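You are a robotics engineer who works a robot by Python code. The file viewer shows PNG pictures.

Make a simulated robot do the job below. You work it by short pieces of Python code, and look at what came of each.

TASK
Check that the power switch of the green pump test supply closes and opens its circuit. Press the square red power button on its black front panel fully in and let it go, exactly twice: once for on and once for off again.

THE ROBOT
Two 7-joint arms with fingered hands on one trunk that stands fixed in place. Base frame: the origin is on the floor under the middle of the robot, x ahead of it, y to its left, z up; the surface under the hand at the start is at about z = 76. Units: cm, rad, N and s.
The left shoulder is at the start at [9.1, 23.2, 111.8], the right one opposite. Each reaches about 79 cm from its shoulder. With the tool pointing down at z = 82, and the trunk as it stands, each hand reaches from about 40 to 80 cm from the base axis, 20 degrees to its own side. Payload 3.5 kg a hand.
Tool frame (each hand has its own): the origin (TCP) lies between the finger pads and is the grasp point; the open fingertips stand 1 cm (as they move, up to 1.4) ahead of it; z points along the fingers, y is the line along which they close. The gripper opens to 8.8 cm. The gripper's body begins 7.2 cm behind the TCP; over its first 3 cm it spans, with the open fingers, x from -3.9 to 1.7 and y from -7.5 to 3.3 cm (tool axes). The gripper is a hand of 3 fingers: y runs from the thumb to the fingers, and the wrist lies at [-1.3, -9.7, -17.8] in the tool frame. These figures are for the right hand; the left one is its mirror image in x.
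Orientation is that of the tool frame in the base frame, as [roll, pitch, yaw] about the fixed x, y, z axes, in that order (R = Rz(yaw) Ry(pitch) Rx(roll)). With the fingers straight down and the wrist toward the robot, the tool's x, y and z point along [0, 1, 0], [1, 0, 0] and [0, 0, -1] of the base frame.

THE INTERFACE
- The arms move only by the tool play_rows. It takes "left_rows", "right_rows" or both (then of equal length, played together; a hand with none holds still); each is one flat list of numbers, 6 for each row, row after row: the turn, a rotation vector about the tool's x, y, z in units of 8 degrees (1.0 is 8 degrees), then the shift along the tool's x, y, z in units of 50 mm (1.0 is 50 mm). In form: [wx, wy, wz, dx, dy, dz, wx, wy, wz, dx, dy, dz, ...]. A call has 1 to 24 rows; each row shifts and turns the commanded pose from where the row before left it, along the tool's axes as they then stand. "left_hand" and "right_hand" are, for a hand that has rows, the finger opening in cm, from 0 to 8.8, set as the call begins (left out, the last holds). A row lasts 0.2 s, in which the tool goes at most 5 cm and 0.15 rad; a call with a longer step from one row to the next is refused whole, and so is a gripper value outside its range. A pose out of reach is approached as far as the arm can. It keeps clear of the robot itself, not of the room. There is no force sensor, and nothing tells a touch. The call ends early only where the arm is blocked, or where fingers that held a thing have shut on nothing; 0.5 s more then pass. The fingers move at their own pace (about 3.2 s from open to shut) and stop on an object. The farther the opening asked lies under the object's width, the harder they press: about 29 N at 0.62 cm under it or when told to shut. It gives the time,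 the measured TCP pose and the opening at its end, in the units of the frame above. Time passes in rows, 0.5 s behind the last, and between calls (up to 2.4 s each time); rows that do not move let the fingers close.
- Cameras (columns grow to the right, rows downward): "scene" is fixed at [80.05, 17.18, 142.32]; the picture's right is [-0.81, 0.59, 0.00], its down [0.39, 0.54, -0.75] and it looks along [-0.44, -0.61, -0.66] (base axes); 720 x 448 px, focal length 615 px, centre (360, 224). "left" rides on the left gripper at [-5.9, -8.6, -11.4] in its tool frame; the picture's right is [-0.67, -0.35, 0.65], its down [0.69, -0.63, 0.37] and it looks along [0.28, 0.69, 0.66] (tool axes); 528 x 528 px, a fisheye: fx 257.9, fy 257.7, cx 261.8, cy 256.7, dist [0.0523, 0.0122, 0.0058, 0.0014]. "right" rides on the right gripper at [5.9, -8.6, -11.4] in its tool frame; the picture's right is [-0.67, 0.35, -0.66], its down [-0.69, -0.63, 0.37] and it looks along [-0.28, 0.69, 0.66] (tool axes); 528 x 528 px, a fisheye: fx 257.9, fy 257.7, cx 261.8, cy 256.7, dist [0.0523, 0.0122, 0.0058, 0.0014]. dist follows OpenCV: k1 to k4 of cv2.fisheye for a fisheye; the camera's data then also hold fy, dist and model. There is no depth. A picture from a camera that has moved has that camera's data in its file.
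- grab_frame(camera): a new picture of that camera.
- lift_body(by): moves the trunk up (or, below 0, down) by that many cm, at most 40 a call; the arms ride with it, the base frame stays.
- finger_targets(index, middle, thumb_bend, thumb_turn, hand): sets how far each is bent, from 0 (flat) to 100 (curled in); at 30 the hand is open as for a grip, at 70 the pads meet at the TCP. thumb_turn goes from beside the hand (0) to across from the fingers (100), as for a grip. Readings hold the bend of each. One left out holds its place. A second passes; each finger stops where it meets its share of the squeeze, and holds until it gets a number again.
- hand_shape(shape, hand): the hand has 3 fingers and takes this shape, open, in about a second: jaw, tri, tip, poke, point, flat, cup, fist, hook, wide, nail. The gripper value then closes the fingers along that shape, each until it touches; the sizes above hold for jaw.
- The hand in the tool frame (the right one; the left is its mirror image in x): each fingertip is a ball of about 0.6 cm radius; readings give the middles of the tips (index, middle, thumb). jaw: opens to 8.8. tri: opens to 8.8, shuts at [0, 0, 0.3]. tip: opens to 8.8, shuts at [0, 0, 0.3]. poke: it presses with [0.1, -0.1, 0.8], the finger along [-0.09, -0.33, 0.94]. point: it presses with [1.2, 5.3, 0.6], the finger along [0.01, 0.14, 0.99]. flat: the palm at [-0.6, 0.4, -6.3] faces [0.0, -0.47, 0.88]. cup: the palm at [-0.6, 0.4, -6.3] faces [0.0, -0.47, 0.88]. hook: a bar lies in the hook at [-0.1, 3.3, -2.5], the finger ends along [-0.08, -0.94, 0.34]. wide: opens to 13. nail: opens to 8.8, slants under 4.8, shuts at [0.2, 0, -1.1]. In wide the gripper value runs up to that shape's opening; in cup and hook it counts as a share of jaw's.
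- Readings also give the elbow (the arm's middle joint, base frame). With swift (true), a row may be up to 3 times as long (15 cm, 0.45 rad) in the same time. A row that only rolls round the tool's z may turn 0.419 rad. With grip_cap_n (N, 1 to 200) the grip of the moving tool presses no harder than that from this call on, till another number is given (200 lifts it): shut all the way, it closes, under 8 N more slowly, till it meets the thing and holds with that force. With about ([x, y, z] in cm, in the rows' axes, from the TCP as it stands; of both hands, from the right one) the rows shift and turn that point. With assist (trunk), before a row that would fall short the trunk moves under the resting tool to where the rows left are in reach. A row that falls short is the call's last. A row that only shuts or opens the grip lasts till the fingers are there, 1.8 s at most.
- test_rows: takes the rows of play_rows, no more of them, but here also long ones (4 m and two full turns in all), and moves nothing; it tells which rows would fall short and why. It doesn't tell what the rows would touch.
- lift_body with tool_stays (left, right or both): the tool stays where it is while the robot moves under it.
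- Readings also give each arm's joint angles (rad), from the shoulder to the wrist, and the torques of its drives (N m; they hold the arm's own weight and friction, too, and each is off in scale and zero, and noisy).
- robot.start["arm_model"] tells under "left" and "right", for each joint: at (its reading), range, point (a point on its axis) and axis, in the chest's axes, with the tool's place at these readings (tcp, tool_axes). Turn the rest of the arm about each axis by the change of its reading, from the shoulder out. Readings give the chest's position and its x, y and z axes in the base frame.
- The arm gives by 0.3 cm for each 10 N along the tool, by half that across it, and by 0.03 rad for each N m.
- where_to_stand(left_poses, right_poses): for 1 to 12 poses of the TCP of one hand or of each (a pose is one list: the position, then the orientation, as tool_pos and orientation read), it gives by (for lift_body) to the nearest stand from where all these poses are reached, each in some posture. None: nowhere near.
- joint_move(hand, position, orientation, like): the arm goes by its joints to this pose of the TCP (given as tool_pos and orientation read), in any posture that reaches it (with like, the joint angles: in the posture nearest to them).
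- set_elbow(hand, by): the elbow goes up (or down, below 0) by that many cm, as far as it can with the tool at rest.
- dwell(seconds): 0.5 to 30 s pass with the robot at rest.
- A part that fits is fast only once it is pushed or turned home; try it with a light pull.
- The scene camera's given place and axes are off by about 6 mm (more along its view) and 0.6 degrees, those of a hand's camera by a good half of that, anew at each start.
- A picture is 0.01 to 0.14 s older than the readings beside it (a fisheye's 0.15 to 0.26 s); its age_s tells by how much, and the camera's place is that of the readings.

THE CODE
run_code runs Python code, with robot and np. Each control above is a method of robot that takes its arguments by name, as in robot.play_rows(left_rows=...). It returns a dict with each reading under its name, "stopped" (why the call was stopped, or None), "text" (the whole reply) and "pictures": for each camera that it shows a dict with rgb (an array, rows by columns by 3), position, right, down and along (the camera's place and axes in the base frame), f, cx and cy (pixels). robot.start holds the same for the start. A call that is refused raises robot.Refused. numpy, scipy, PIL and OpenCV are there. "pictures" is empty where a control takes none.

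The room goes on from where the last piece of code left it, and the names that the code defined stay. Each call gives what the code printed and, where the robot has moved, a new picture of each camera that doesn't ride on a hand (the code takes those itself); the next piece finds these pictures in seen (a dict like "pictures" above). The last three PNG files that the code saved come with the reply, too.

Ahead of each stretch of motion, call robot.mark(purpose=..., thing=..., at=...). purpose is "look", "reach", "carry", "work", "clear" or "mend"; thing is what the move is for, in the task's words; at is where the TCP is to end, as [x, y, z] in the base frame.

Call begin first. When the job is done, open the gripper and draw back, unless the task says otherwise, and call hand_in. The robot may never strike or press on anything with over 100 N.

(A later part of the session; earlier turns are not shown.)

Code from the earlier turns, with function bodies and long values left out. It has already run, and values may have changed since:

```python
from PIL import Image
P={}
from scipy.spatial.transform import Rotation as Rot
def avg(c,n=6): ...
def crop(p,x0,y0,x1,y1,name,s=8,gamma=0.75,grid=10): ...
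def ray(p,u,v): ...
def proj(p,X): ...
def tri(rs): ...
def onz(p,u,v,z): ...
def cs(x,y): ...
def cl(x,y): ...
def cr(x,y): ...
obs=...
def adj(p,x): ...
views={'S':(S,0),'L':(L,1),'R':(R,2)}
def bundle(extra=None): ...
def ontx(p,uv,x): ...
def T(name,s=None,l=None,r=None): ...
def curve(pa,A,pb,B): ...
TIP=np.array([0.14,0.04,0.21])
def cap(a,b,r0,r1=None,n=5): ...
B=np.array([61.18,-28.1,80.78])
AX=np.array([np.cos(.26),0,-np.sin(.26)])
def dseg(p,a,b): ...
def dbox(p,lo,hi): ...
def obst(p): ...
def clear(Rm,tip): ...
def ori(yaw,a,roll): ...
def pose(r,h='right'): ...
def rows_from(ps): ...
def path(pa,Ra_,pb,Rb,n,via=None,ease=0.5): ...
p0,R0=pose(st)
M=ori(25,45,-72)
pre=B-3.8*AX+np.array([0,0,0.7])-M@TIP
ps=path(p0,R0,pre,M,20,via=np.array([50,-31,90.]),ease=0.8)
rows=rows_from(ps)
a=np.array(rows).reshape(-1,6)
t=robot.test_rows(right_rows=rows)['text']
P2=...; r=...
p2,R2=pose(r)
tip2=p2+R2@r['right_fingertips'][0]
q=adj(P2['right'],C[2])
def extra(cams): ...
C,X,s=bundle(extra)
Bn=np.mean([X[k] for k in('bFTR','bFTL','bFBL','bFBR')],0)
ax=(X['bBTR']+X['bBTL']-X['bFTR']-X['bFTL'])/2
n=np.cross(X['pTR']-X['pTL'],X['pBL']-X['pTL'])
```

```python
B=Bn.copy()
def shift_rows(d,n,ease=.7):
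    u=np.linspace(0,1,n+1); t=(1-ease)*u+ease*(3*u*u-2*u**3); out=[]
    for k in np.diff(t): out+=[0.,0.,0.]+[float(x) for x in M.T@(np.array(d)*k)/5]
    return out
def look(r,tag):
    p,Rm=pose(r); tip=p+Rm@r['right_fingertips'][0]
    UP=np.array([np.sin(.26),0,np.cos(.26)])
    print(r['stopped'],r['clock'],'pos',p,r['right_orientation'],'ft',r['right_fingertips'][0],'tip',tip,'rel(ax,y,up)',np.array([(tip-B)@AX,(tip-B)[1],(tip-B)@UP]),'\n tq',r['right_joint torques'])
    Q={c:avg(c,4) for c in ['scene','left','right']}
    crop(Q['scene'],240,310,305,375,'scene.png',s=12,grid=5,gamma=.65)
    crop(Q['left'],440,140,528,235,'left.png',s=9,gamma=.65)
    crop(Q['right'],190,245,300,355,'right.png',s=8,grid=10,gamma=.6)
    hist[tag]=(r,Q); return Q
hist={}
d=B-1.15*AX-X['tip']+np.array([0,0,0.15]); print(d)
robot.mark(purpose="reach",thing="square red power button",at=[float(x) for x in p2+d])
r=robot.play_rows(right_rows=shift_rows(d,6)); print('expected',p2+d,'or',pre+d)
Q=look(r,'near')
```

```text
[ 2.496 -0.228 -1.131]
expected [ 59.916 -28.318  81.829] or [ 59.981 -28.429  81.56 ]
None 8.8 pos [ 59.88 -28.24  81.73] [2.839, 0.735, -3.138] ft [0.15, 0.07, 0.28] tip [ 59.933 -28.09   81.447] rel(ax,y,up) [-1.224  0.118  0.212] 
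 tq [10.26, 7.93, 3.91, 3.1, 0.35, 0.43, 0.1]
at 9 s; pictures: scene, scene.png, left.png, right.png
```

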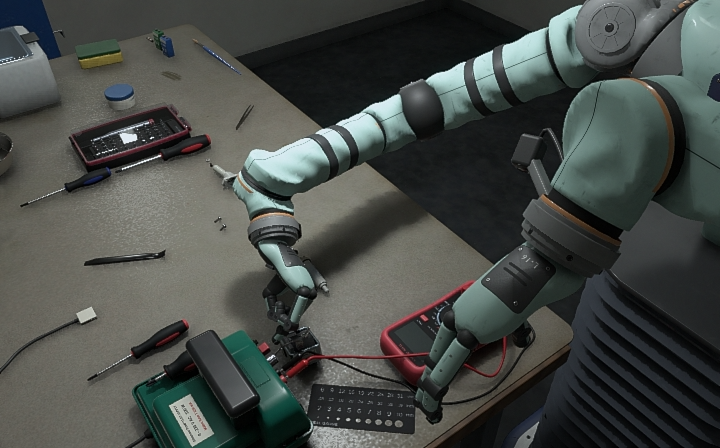

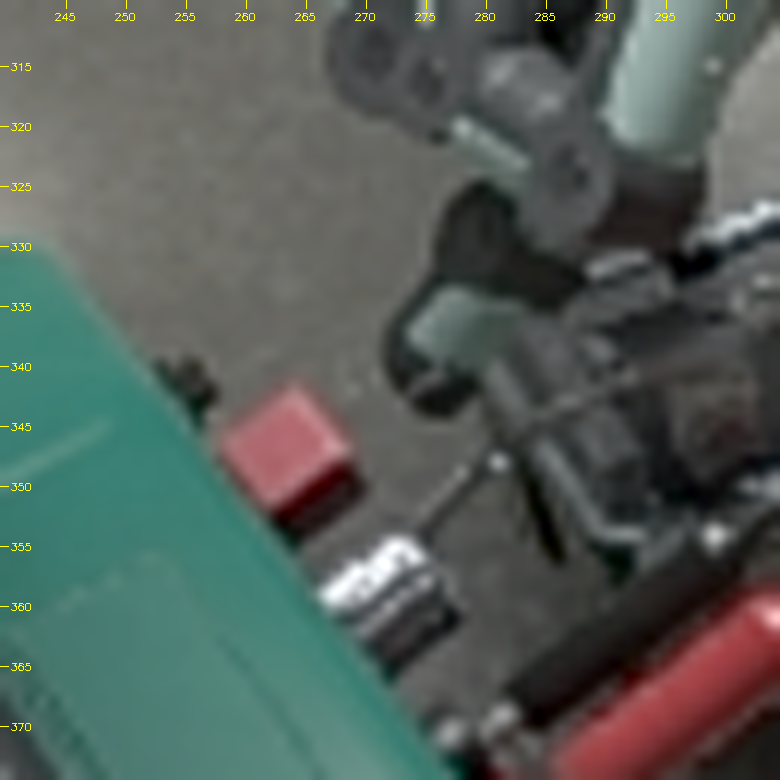

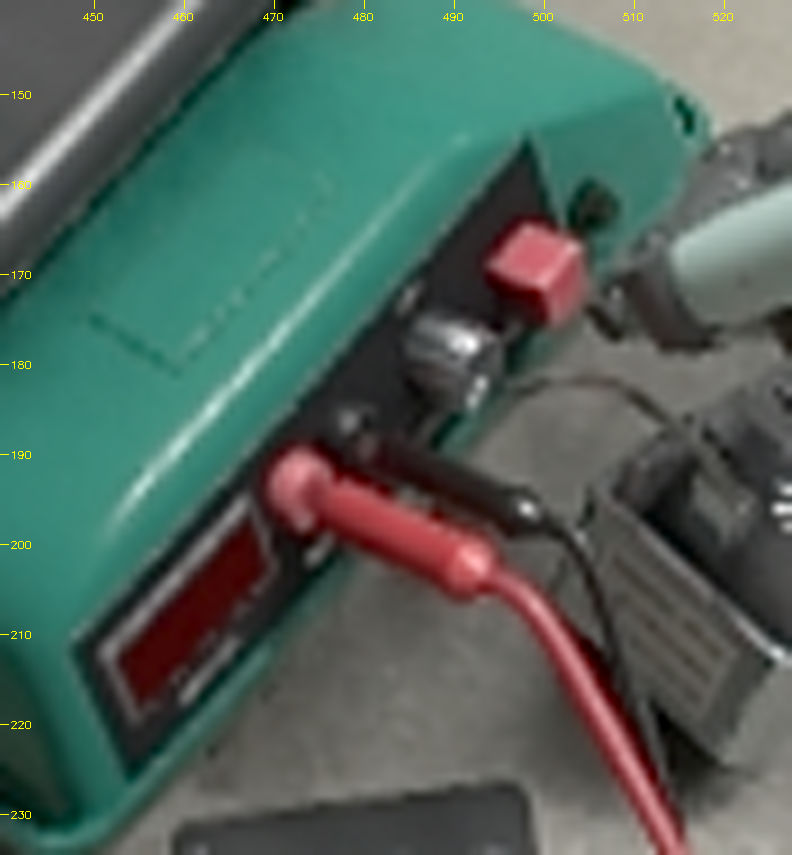

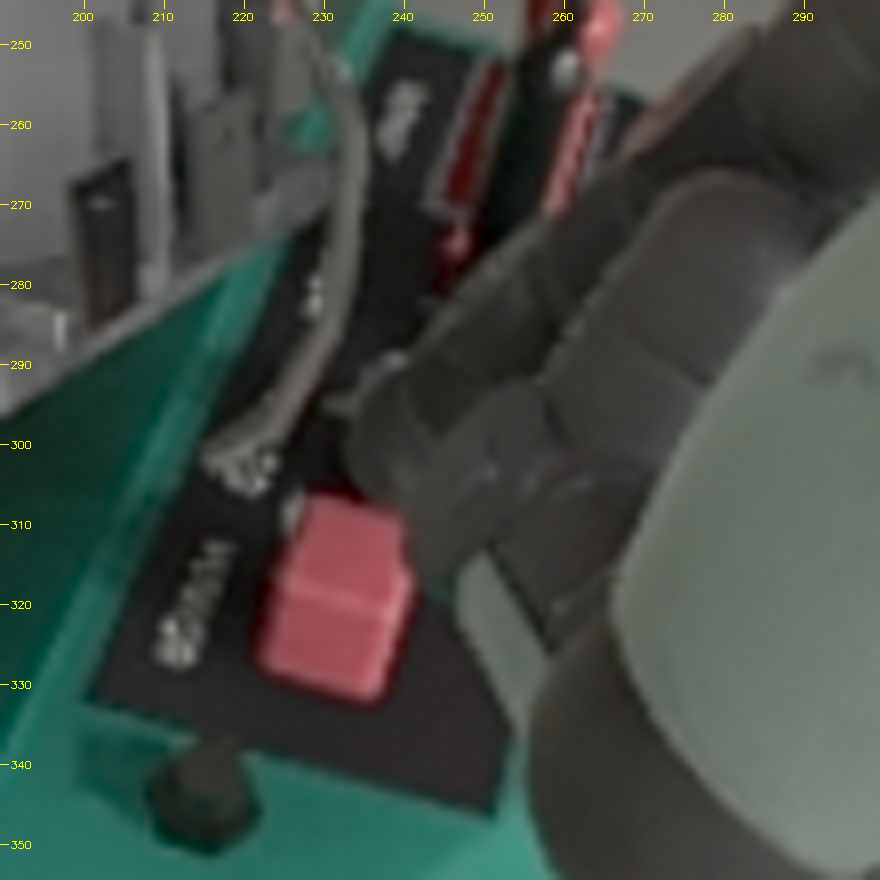

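```python
views.update({'R3':(Q['right'],2),'L3':(Q['left'],1),'S3':(Q['scene'],0)})
for n,uv in dict(bFBL=(228.3,305.5),bFTR=(238.3,321.3),bFBR=(223.8,317.5),bBTR=(236.7,332.5),pTR=(251.3,346.8),fuse=(215,343)).items(): obs[n]['R3']=uv
obs['tip3']=dict(S3=(276.3,338.8),L3=(509,172.8),R3=(242.7,299.5))
C,X,s=bundle(extra); print(s.cost)
Bn=np.mean([X[k] for k in('bFTR','bFTL','bFBL','bFBR')],0); UP=np.array([np.sin(.26),0,np.cos(.26)])
e=X['tip3']-Bn; print(Bn,X['tip3'],e@AX,e[1],e@UP)
for c,i in (('scene',0),('left',1),('right',2)):
    q=adj(Q[c],C[i]); print(c,[proj(q,Bn-k*AX).round(1) for k in (0,.6,1.25)],proj(q,X['tip3']))
```

```text
89.3111454672001
[ 61.052 -28.223  80.876] [ 59.87  -28.106  81.436] -1.2860439387893476 0.11757753170809337 0.23736450081774083
scene [array([267.7, 345.7]), array([271.6, 342.8]), array([275.9, 339.6])] [276.048 339.057]
left [array([502.5, 171.4]), array([506.2, 172.7]), array([510.2, 174.2])] [509.666 173.583]
right [array([234.7, 314.7]), array([236.5, 307.9]), array([238.5, 300.2])] [242.868 299.622]
at 9 s; pictures: none, as the robot has not moved
```

```python
B=Bn.copy()
p3,_=pose(r)
d1=0.5*AX-0.14*UP+np.array([0,-0.08,0]); d2=0.62*AX
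robot.mark(purpose="work",thing="square red power button (first press: on)",at=[float(x) for x in p3+d1+d2])
r=robot.play_rows(right_rows=shift_rows(d1,2,0)+shift_rows(d2,4,0))
Q=look(r,'p1a')
```

```text
None 10.4 pos [ 60.83 -28.3   81.38] [2.839, 0.735, -3.136] ft [0.18, 0.0, 0.25] tip [ 60.856 -28.225  81.082] rel(ax,y,up) [-0.242 -0.002  0.149] 
 tq [12.2, 7.27, 4.12, 2.45, 0.14, 0.99, -0.03]
at 10 s; pictures: scene, scene.png, left.png, right.png
```

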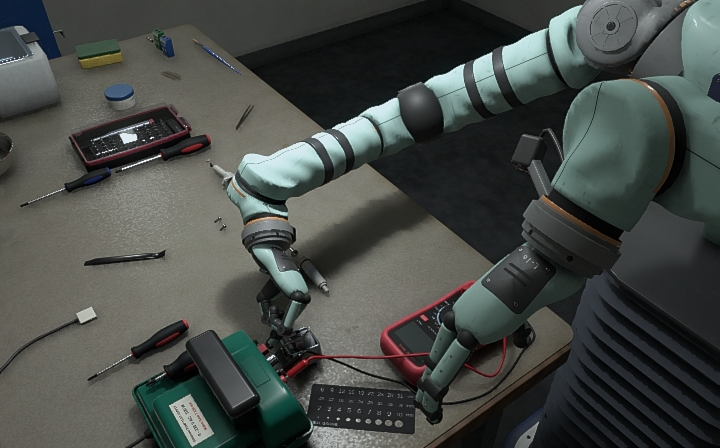

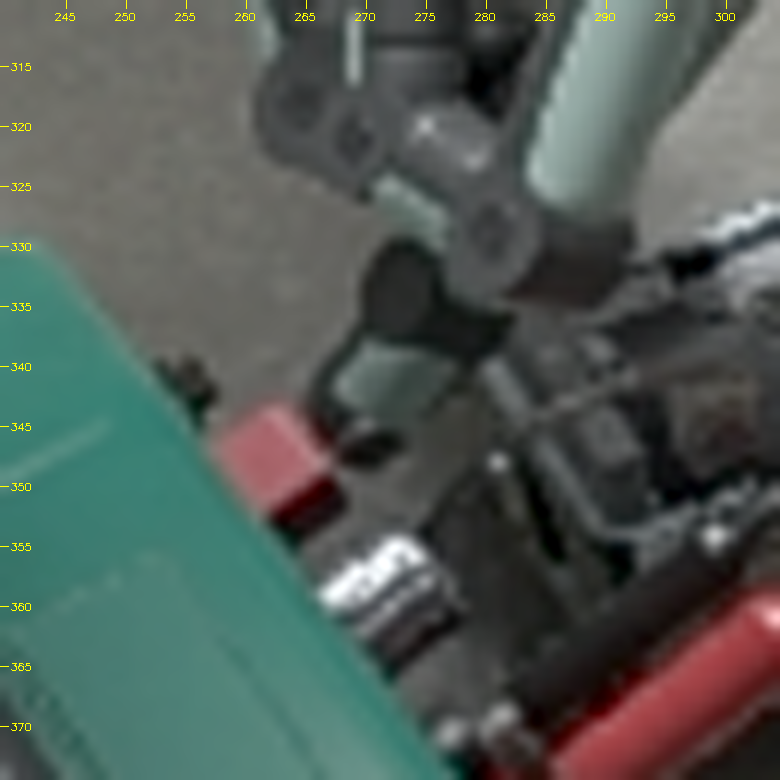

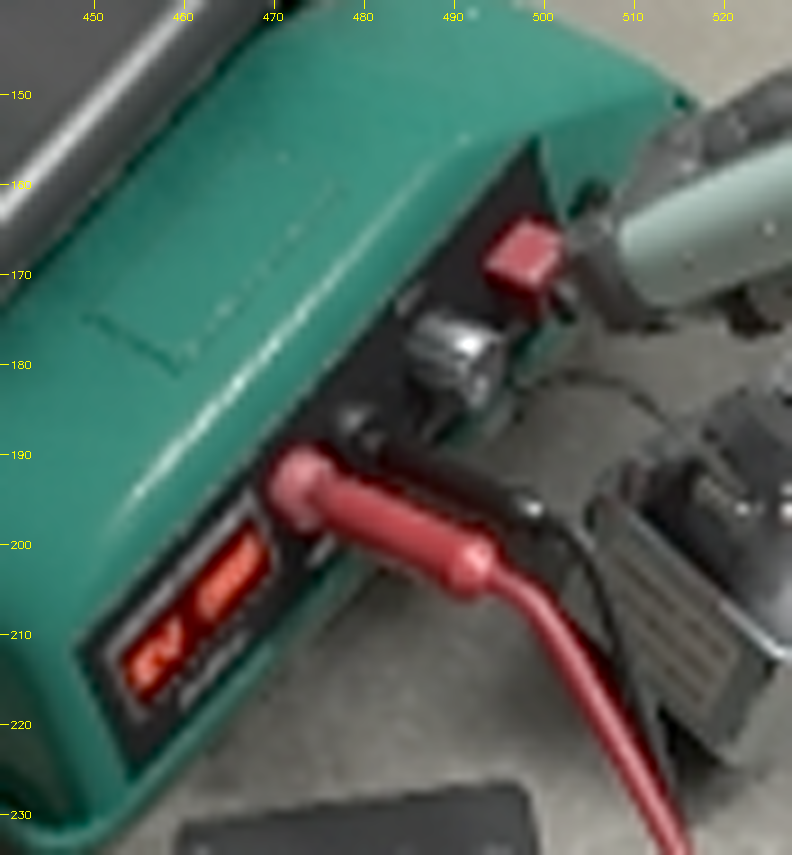

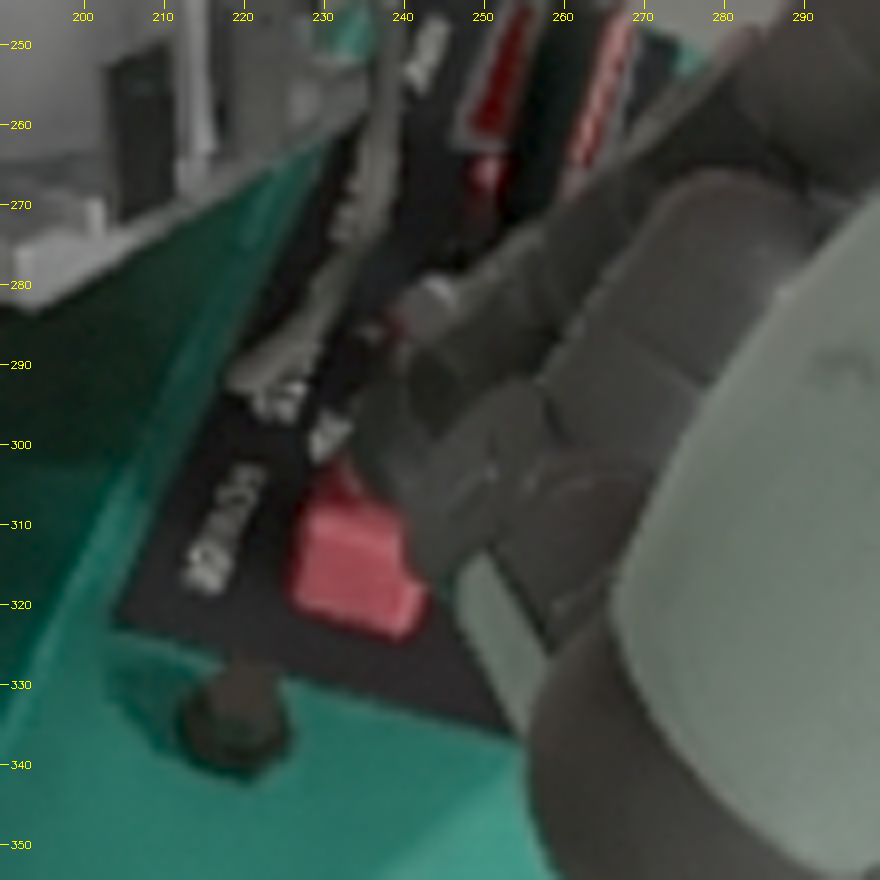

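```python
p4,_=pose(r)
robot.mark(purpose="work",thing="square red power button (first press: on)",at=[float(x) for x in p4+0.2*AX])
r=robot.play_rows(right_rows=shift_rows(0.2*AX,2,0))
Q=look(r,'p1b')
def redarea(p):
    a=p['rgb'][336:358,252:274].astype(float); k=np.clip((a[...,0]-a[...,1]-12)/50,0,1); ys,xs=np.mgrid[336:358,252:274]
    return round(k.sum(),1),round((k*xs).sum()/k.sum(),2),round((k*ys).sum()/k.sum(),2)
for k in hist: print(k,redarea(hist[k][1]['scene']))
```

```text
None 11.0 pos [ 60.74 -28.34  81.39] [2.841, 0.733, -3.136] ft [0.21, -0.06, 0.27] tip [ 60.768 -28.317  81.045] rel(ax,y,up) [-0.318 -0.094  0.09 ] 
 tq [13.46, 7.36, 4.4, 2.31, 0.17, 1.41, -0.1]
near (np.float64(64.8), np.float64(263.39), np.float64(346.79))
p1a (np.float64(48.6), np.float64(262.38), np.float64(347.56))
p1b (np.float64(46.8), np.float64(262.26), np.float64(347.61))
at 11 s; pictures: scene, scene.png, left.png, right.png
```

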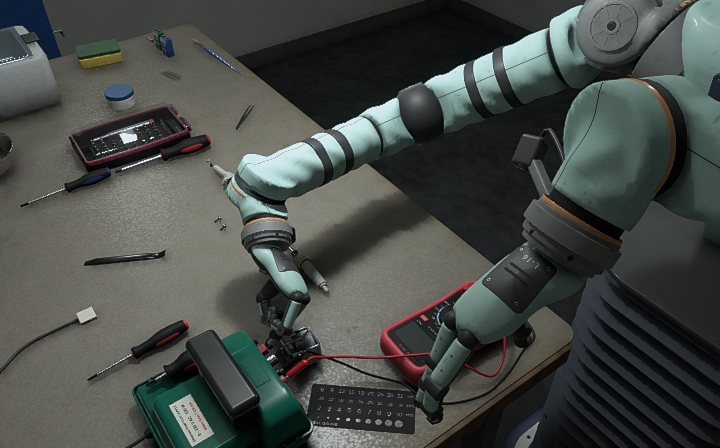

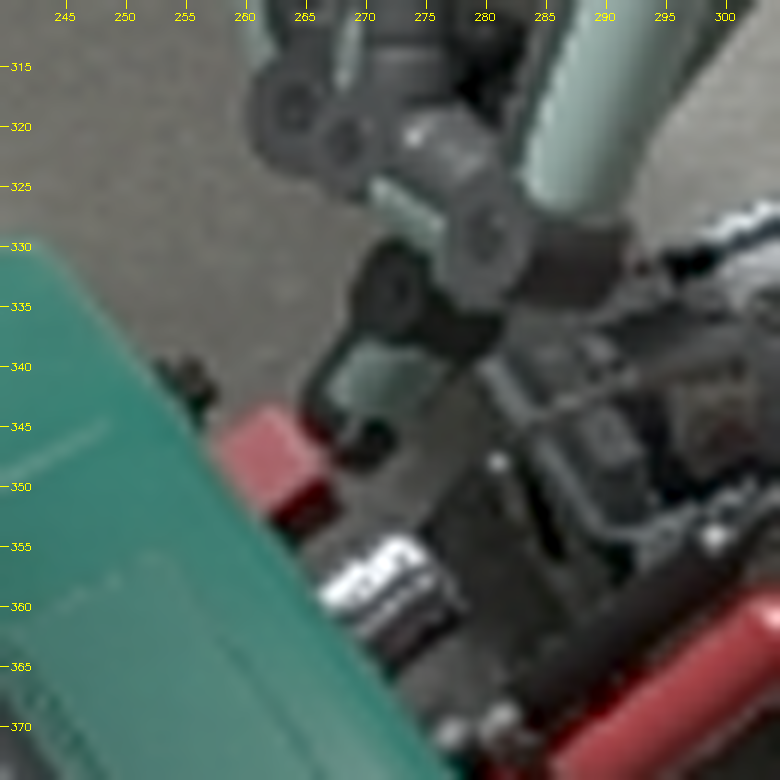

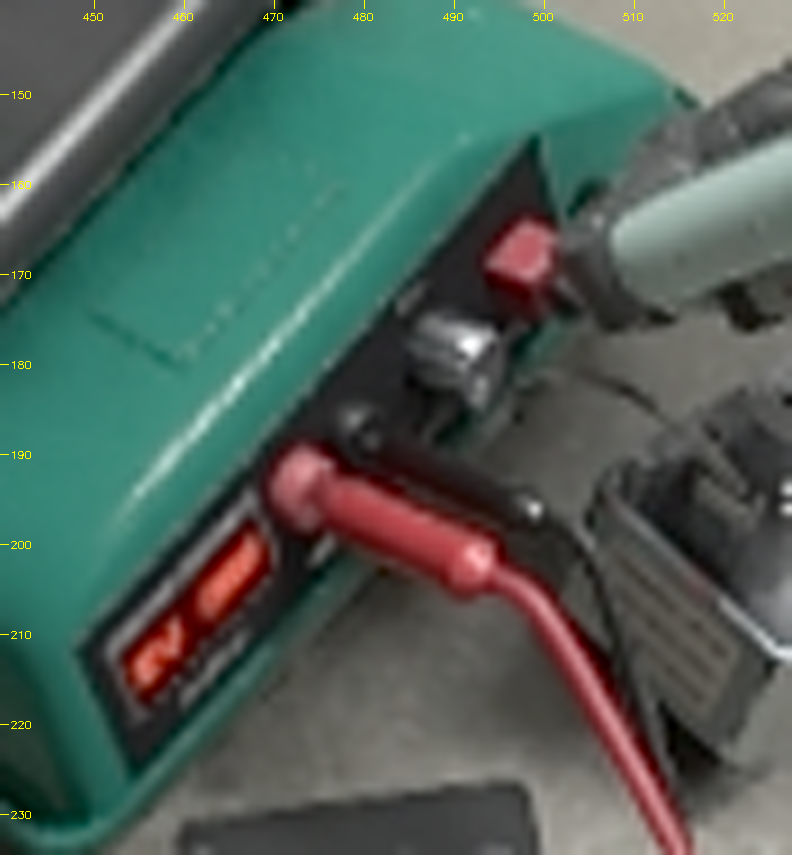

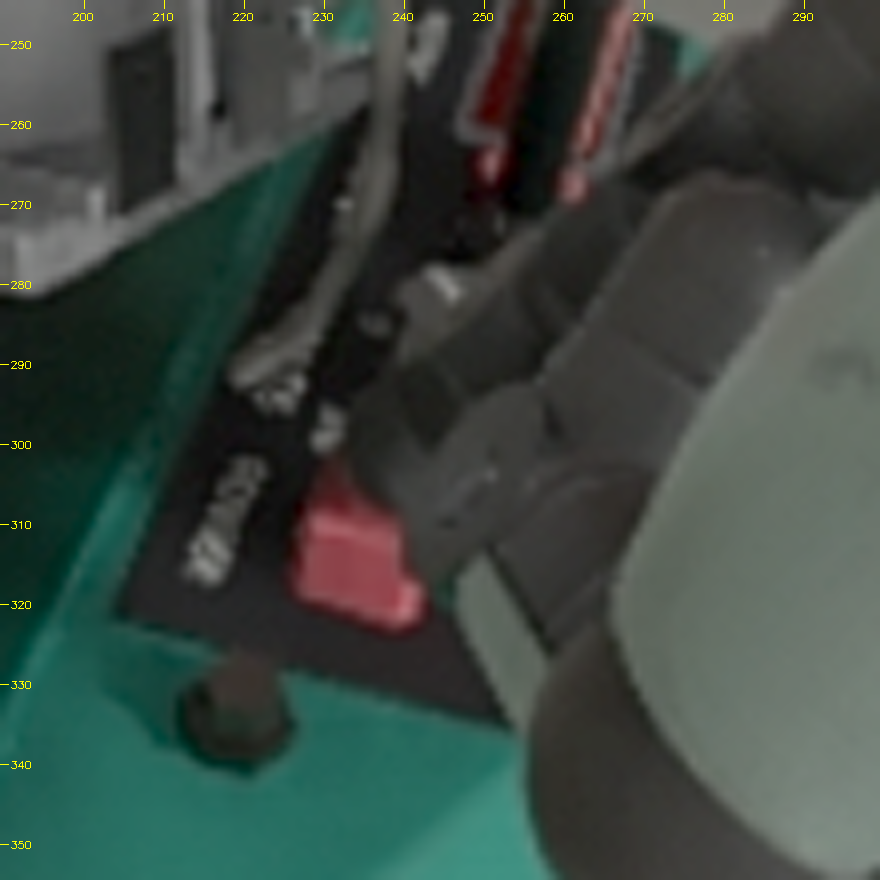

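```python
p5,_=pose(r)
robot.mark(purpose="clear",thing="square red power button (let it go)",at=[float(x) for x in p5-0.85*AX])
r=robot.play_rows(right_rows=shift_rows(-1.15*AX,4))
Q=look(r,'rel1')
for k in hist: print(k,redarea(hist[k][1]['scene']))
```

```text
None 12.1 pos [ 59.96 -28.29  81.55] [2.841, 0.733, -3.138] ft [0.21, -0.06, 0.27] tip [ 59.988 -28.267  81.205] rel(ax,y,up) [-1.113 -0.044  0.044] 
 tq [10.43, 7.89, 3.97, 3.14, 0.59, 0.28, 0.09]
near (np.float64(64.8), np.float64(263.39), np.float64(346.79))
p1a (np.float64(48.6), np.float64(262.38), np.float64(347.56))
p1b (np.float64(46.8), np.float64(262.26), np.float64(347.61))
rel1 (np.float64(64.8), np.float64(263.4), np.float64(346.8))
at 12 s; pictures: scene, scene.png, left.png, right.png
```

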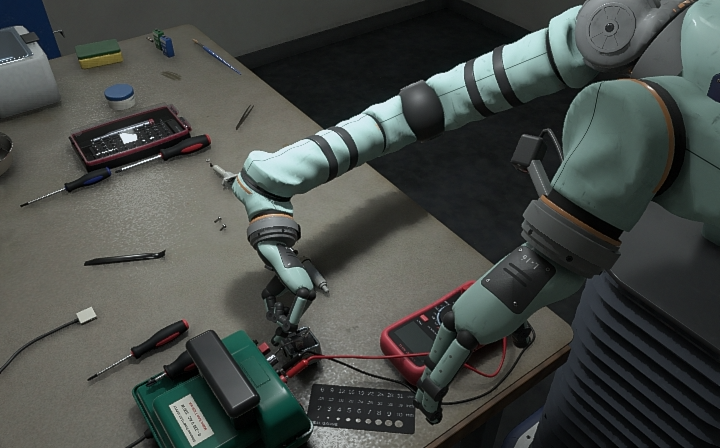

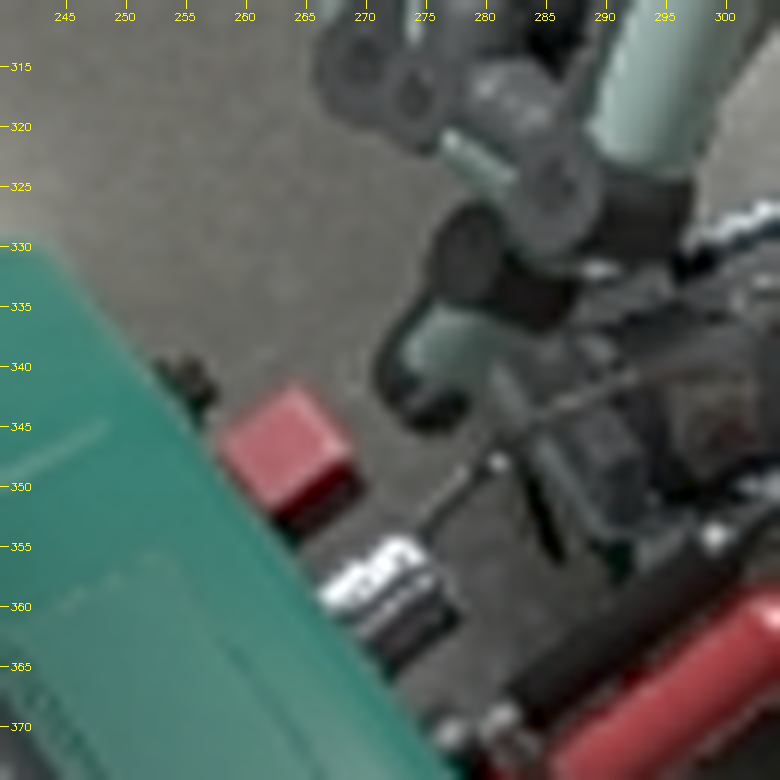

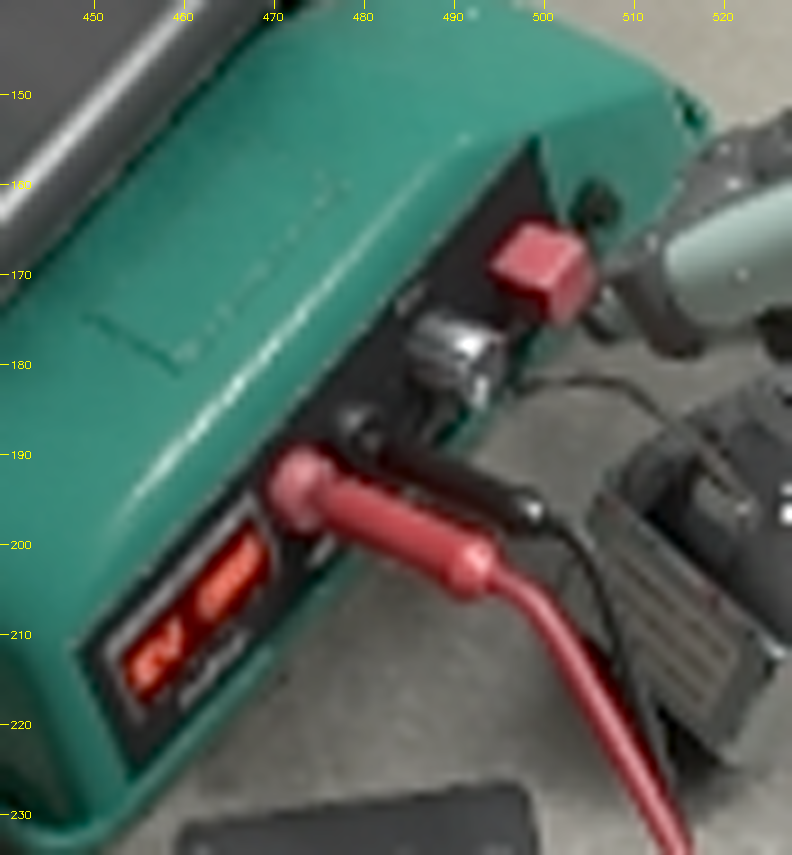

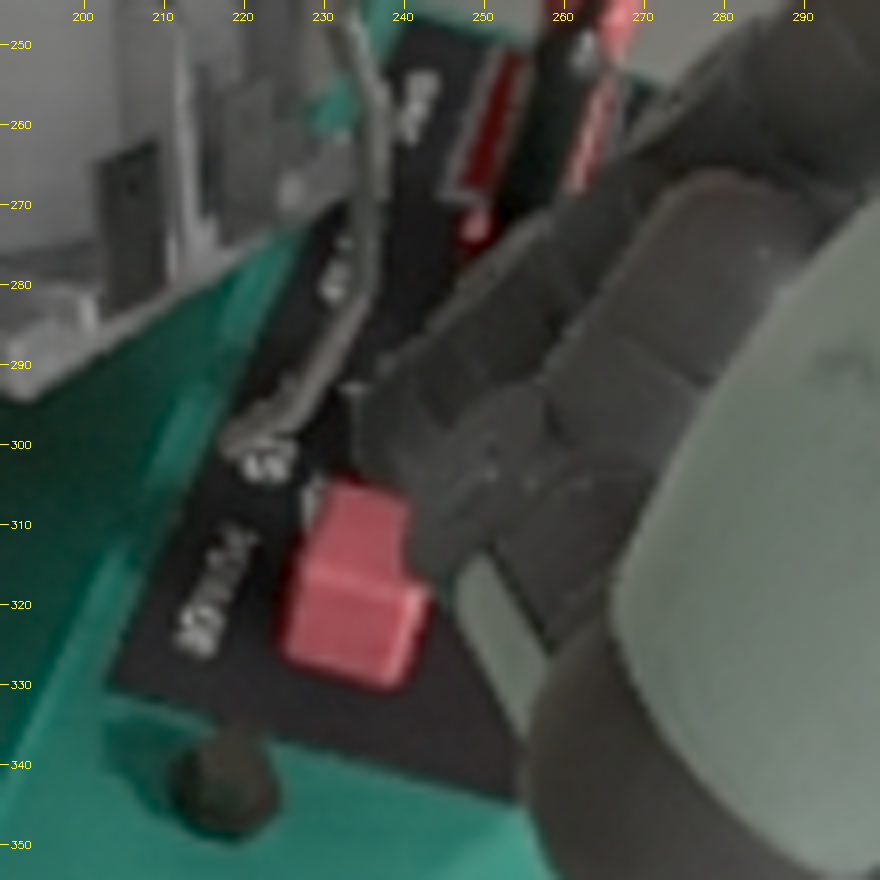

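```python
p6,_=pose(r)
robot.mark(purpose="work",thing="square red power button (second press: off)",at=[float(x) for x in p6+0.95*AX])
r=robot.play_rows(right_rows=shift_rows(1.17*AX,5))
Q=look(r,'p2')
for k in hist: print(k,redarea(hist[k][1]['scene']))
```

```text
None 13.6 pos [ 60.83 -28.54  81.46] [2.838, 0.736, -3.138] ft [0.13, -0.04, 0.16] tip [ 60.844 -28.53   81.251] rel(ax,y,up) [-0.297 -0.307  0.309] 
 tq [12.38, 7.54, 3.96, 2.34, -0.24, 1.48, -0.06]
near (np.float64(64.8), np.float64(263.39), np.float64(346.79))
p1a (np.float64(48.6), np.float64(262.38), np.float64(347.56))
p1b (np.float64(46.8), np.float64(262.26), np.float64(347.61))
rel1 (np.float64(64.8), np.float64(263.4), np.float64(346.8))
p2 (np.float64(44.1), np.float64(262.23), np.float64(347.64))
at 14 s; pictures: scene, scene.png, left.png, right.png
```

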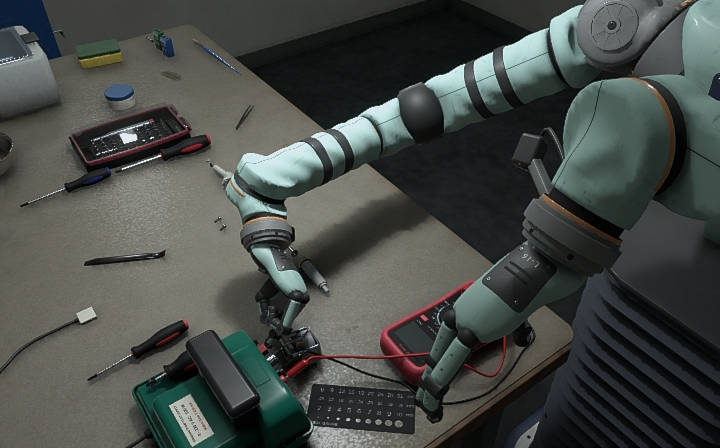

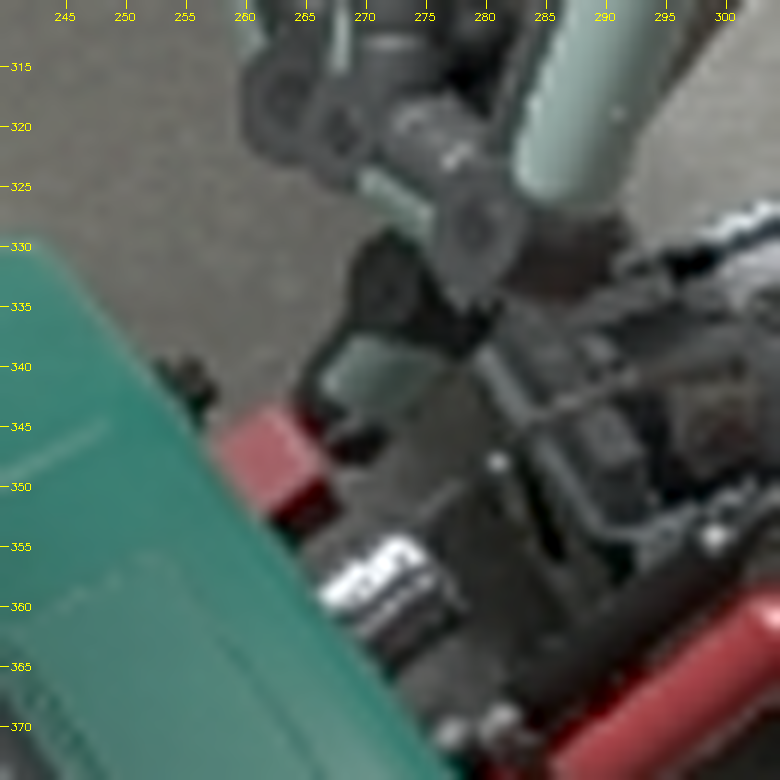

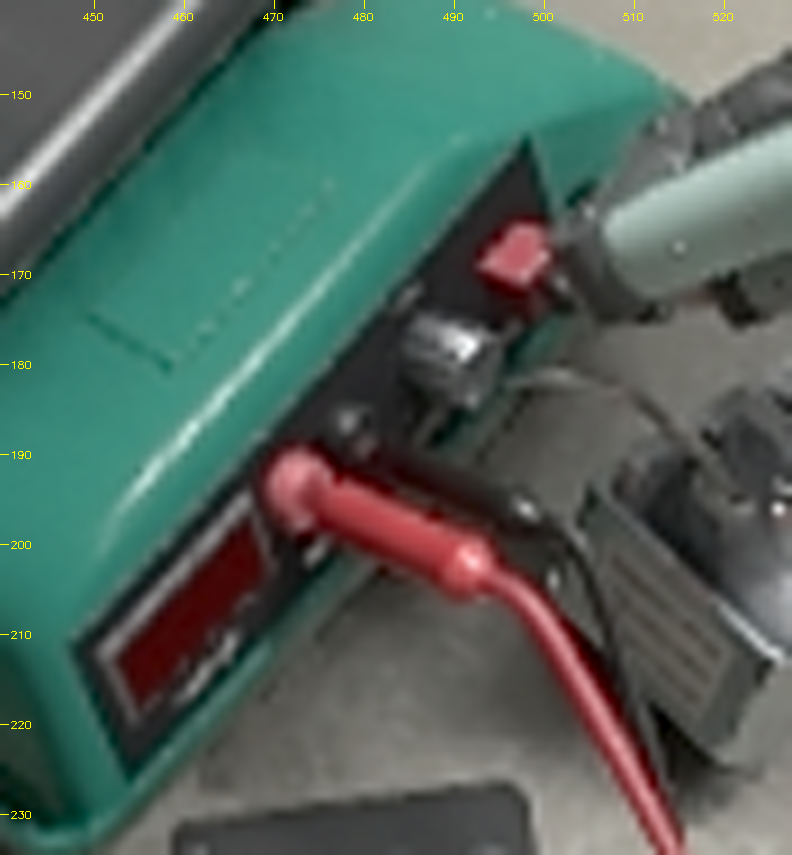

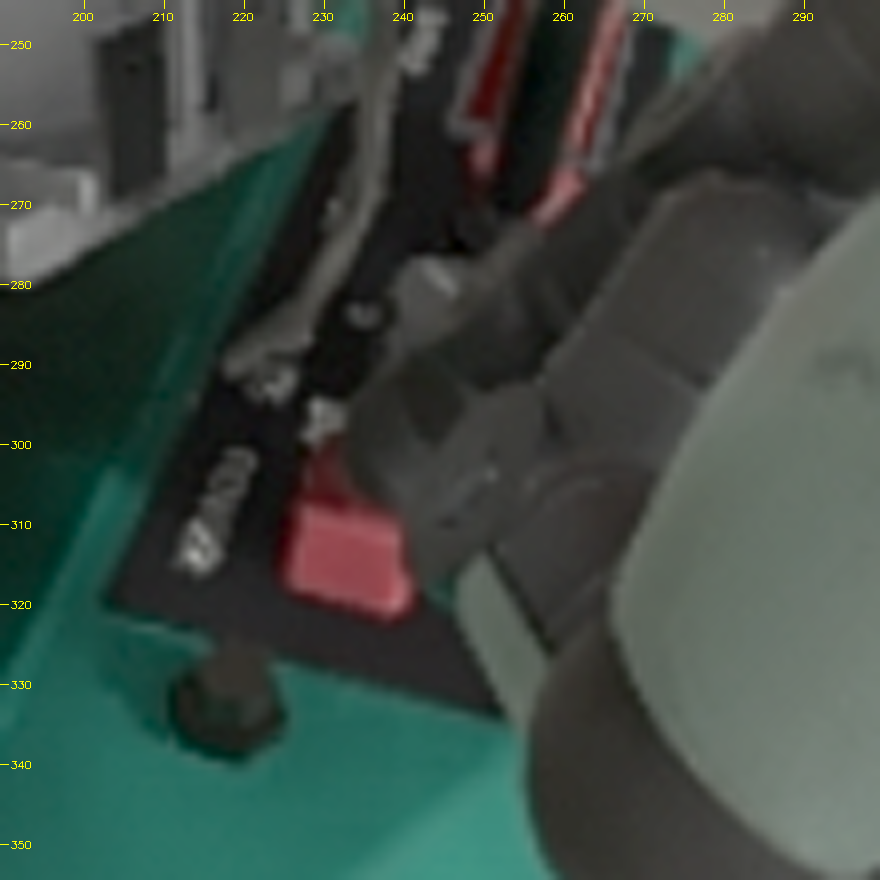

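```python
p7,_=pose(r)
a=p7-1.5*AX; end=np.array([49.,-33.,94.])
ps=[(p7,M),(p7-0.3*AX,M),(p7-0.8*AX,M)]+path(a,M,end,M,12,via=a-3*AX+np.array([0,0,1.5]),ease=0.3)
rows=rows_from(ps); print([clear(Rm,p+Rm@TIP)[0] for p,Rm in ps[:8]])
t=robot.test_rows(right_rows=rows)['text']; print(t)
if 'every row is in reach' in t:
    robot.mark(purpose="clear",thing="square red power button",at=[float(x) for x in end])
    r=robot.play_rows(right_rows=rows); print(r['stopped'],r['right_tool_pos'])
    if r['stopped'] is None:
        r=robot.hand_shape(shape='jaw',hand='right'); print(r['right_opening'],r['right_shape'])
    Q={c:avg(c,4) for c in ['scene','left','right']}
    print(redarea(Q['scene']),redarea(P['scene']))
    crop(Q['left'],420,130,528,245,'left.png')
    crop(Q['scene'],60,280,460,448,'scene.png',s=4,grid=20)
    Image.fromarray(np.clip(np.abs(Q['scene']['rgb'].astype(int)-P['scene']['rgb'])*4,0,255).astype(np.uint8)).resize((1440,896)).save('diff.png')
```

```text
[(1.34, 'idx', 'wire'), (1.32, 'idx', 'wire'), (1.34, 'idx', 'wire'), (1.56, 'idx', 'wire'), (1.9, 'idx', 'wire'), (2.41, 'idx', 'wire'), (3.1, 'idx', 'wire'), (3.99, 'idx', 'coil')]
every row is in reach
right fingertips at the last pose, as now bent (base frame): [[49.2, -32.8, 93.5], [47.3, -34.3, 96.9], [46.7, -34.1, 95.9]]
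None [49.34, -32.86, 93.76]
7.86 jaw
(np.float64(64.5), np.float64(263.4), np.float64(346.91)) (np.float64(64.4), np.float64(263.39), np.float64(346.92))
at 18 s; pictures: scene, left.png, scene.png, diff.png
```

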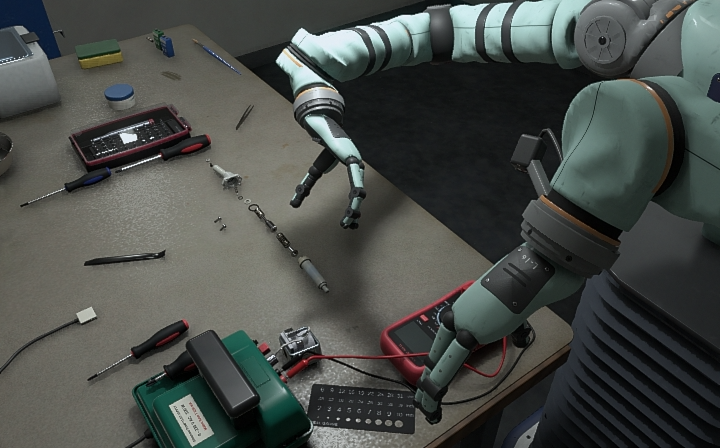

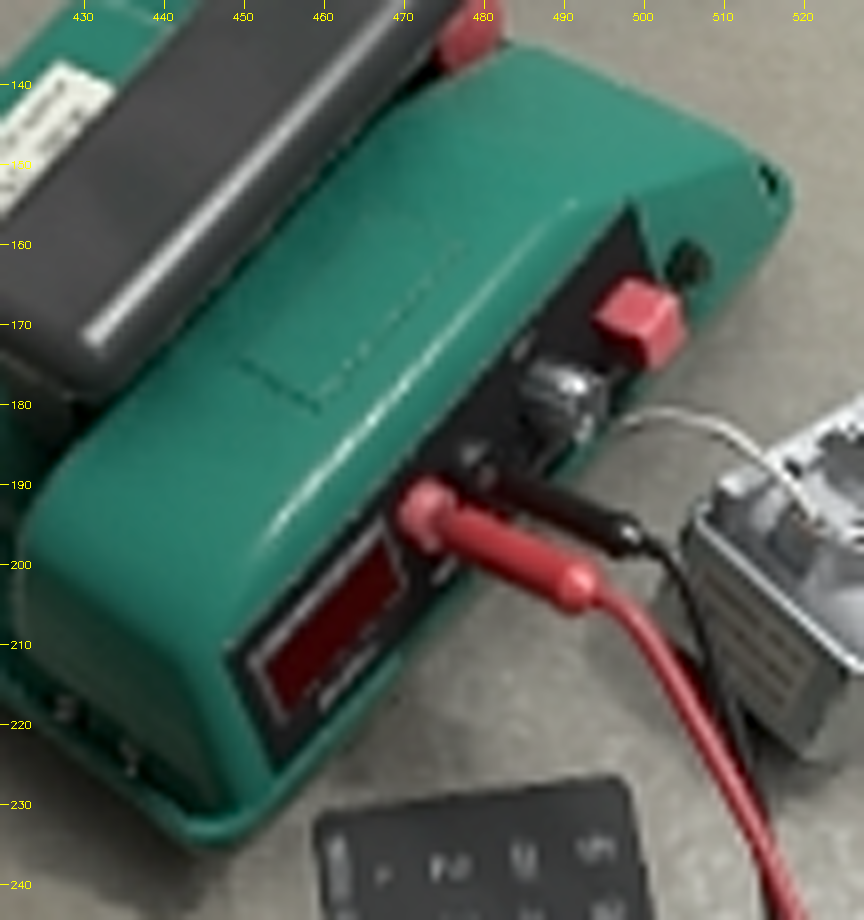

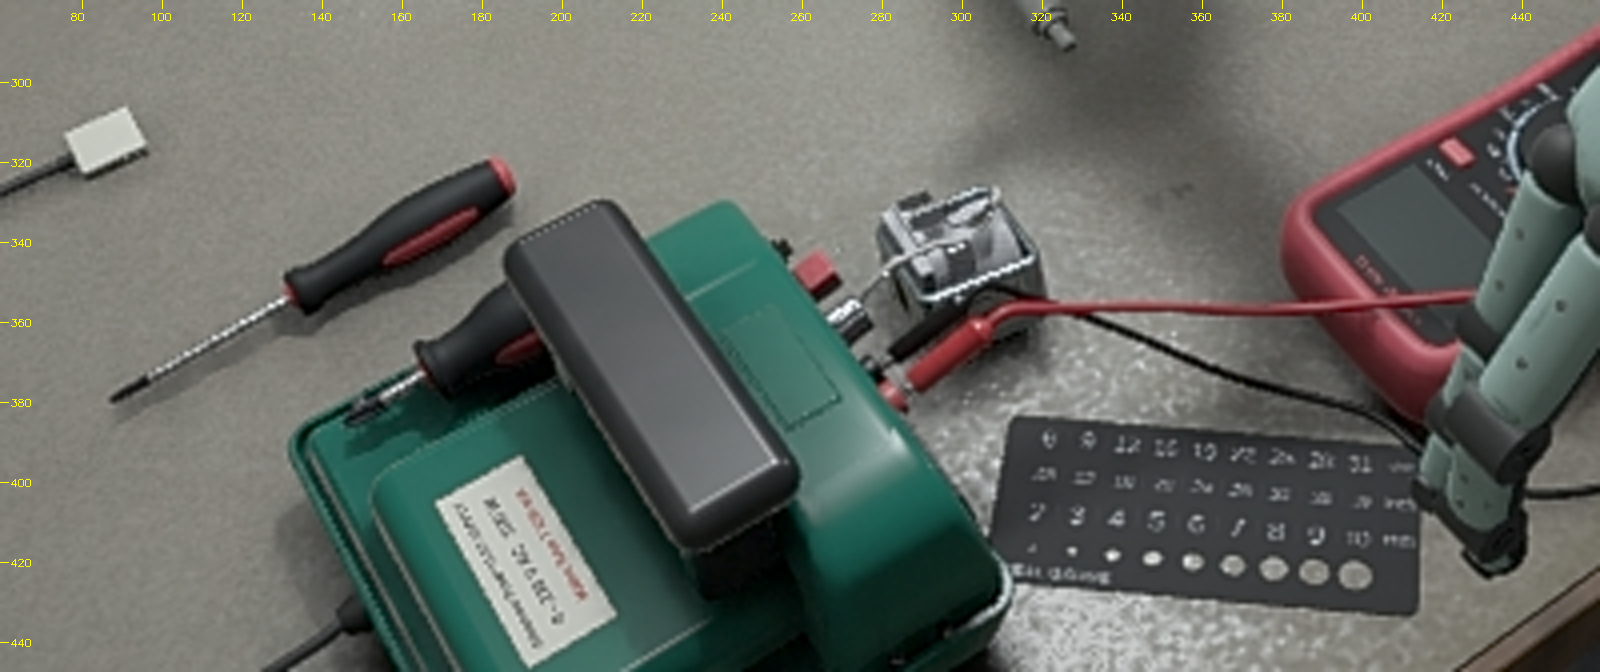

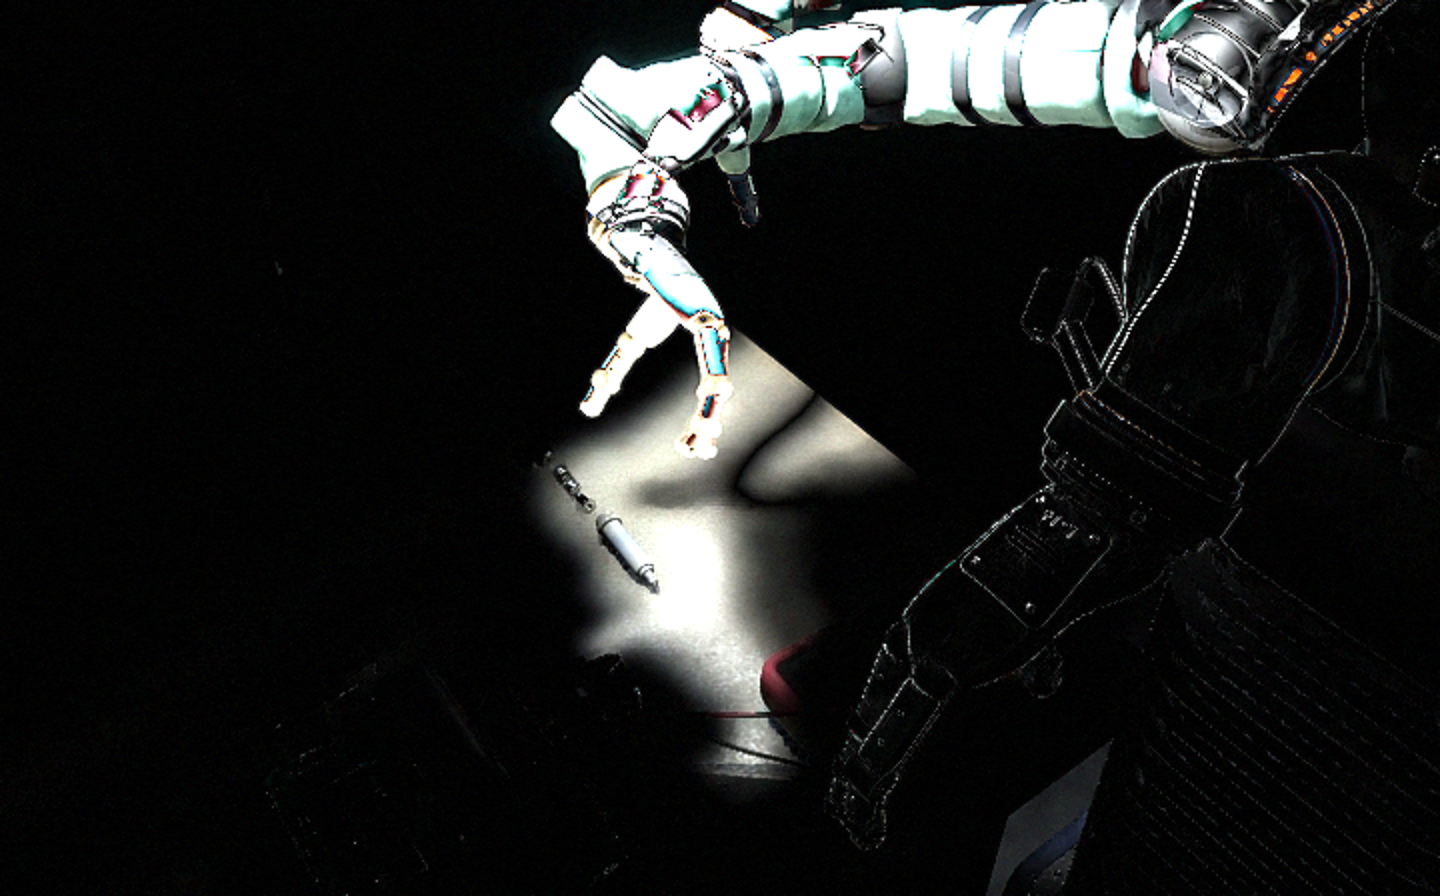

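Request:
hand_in()

```text
Handed in.
```

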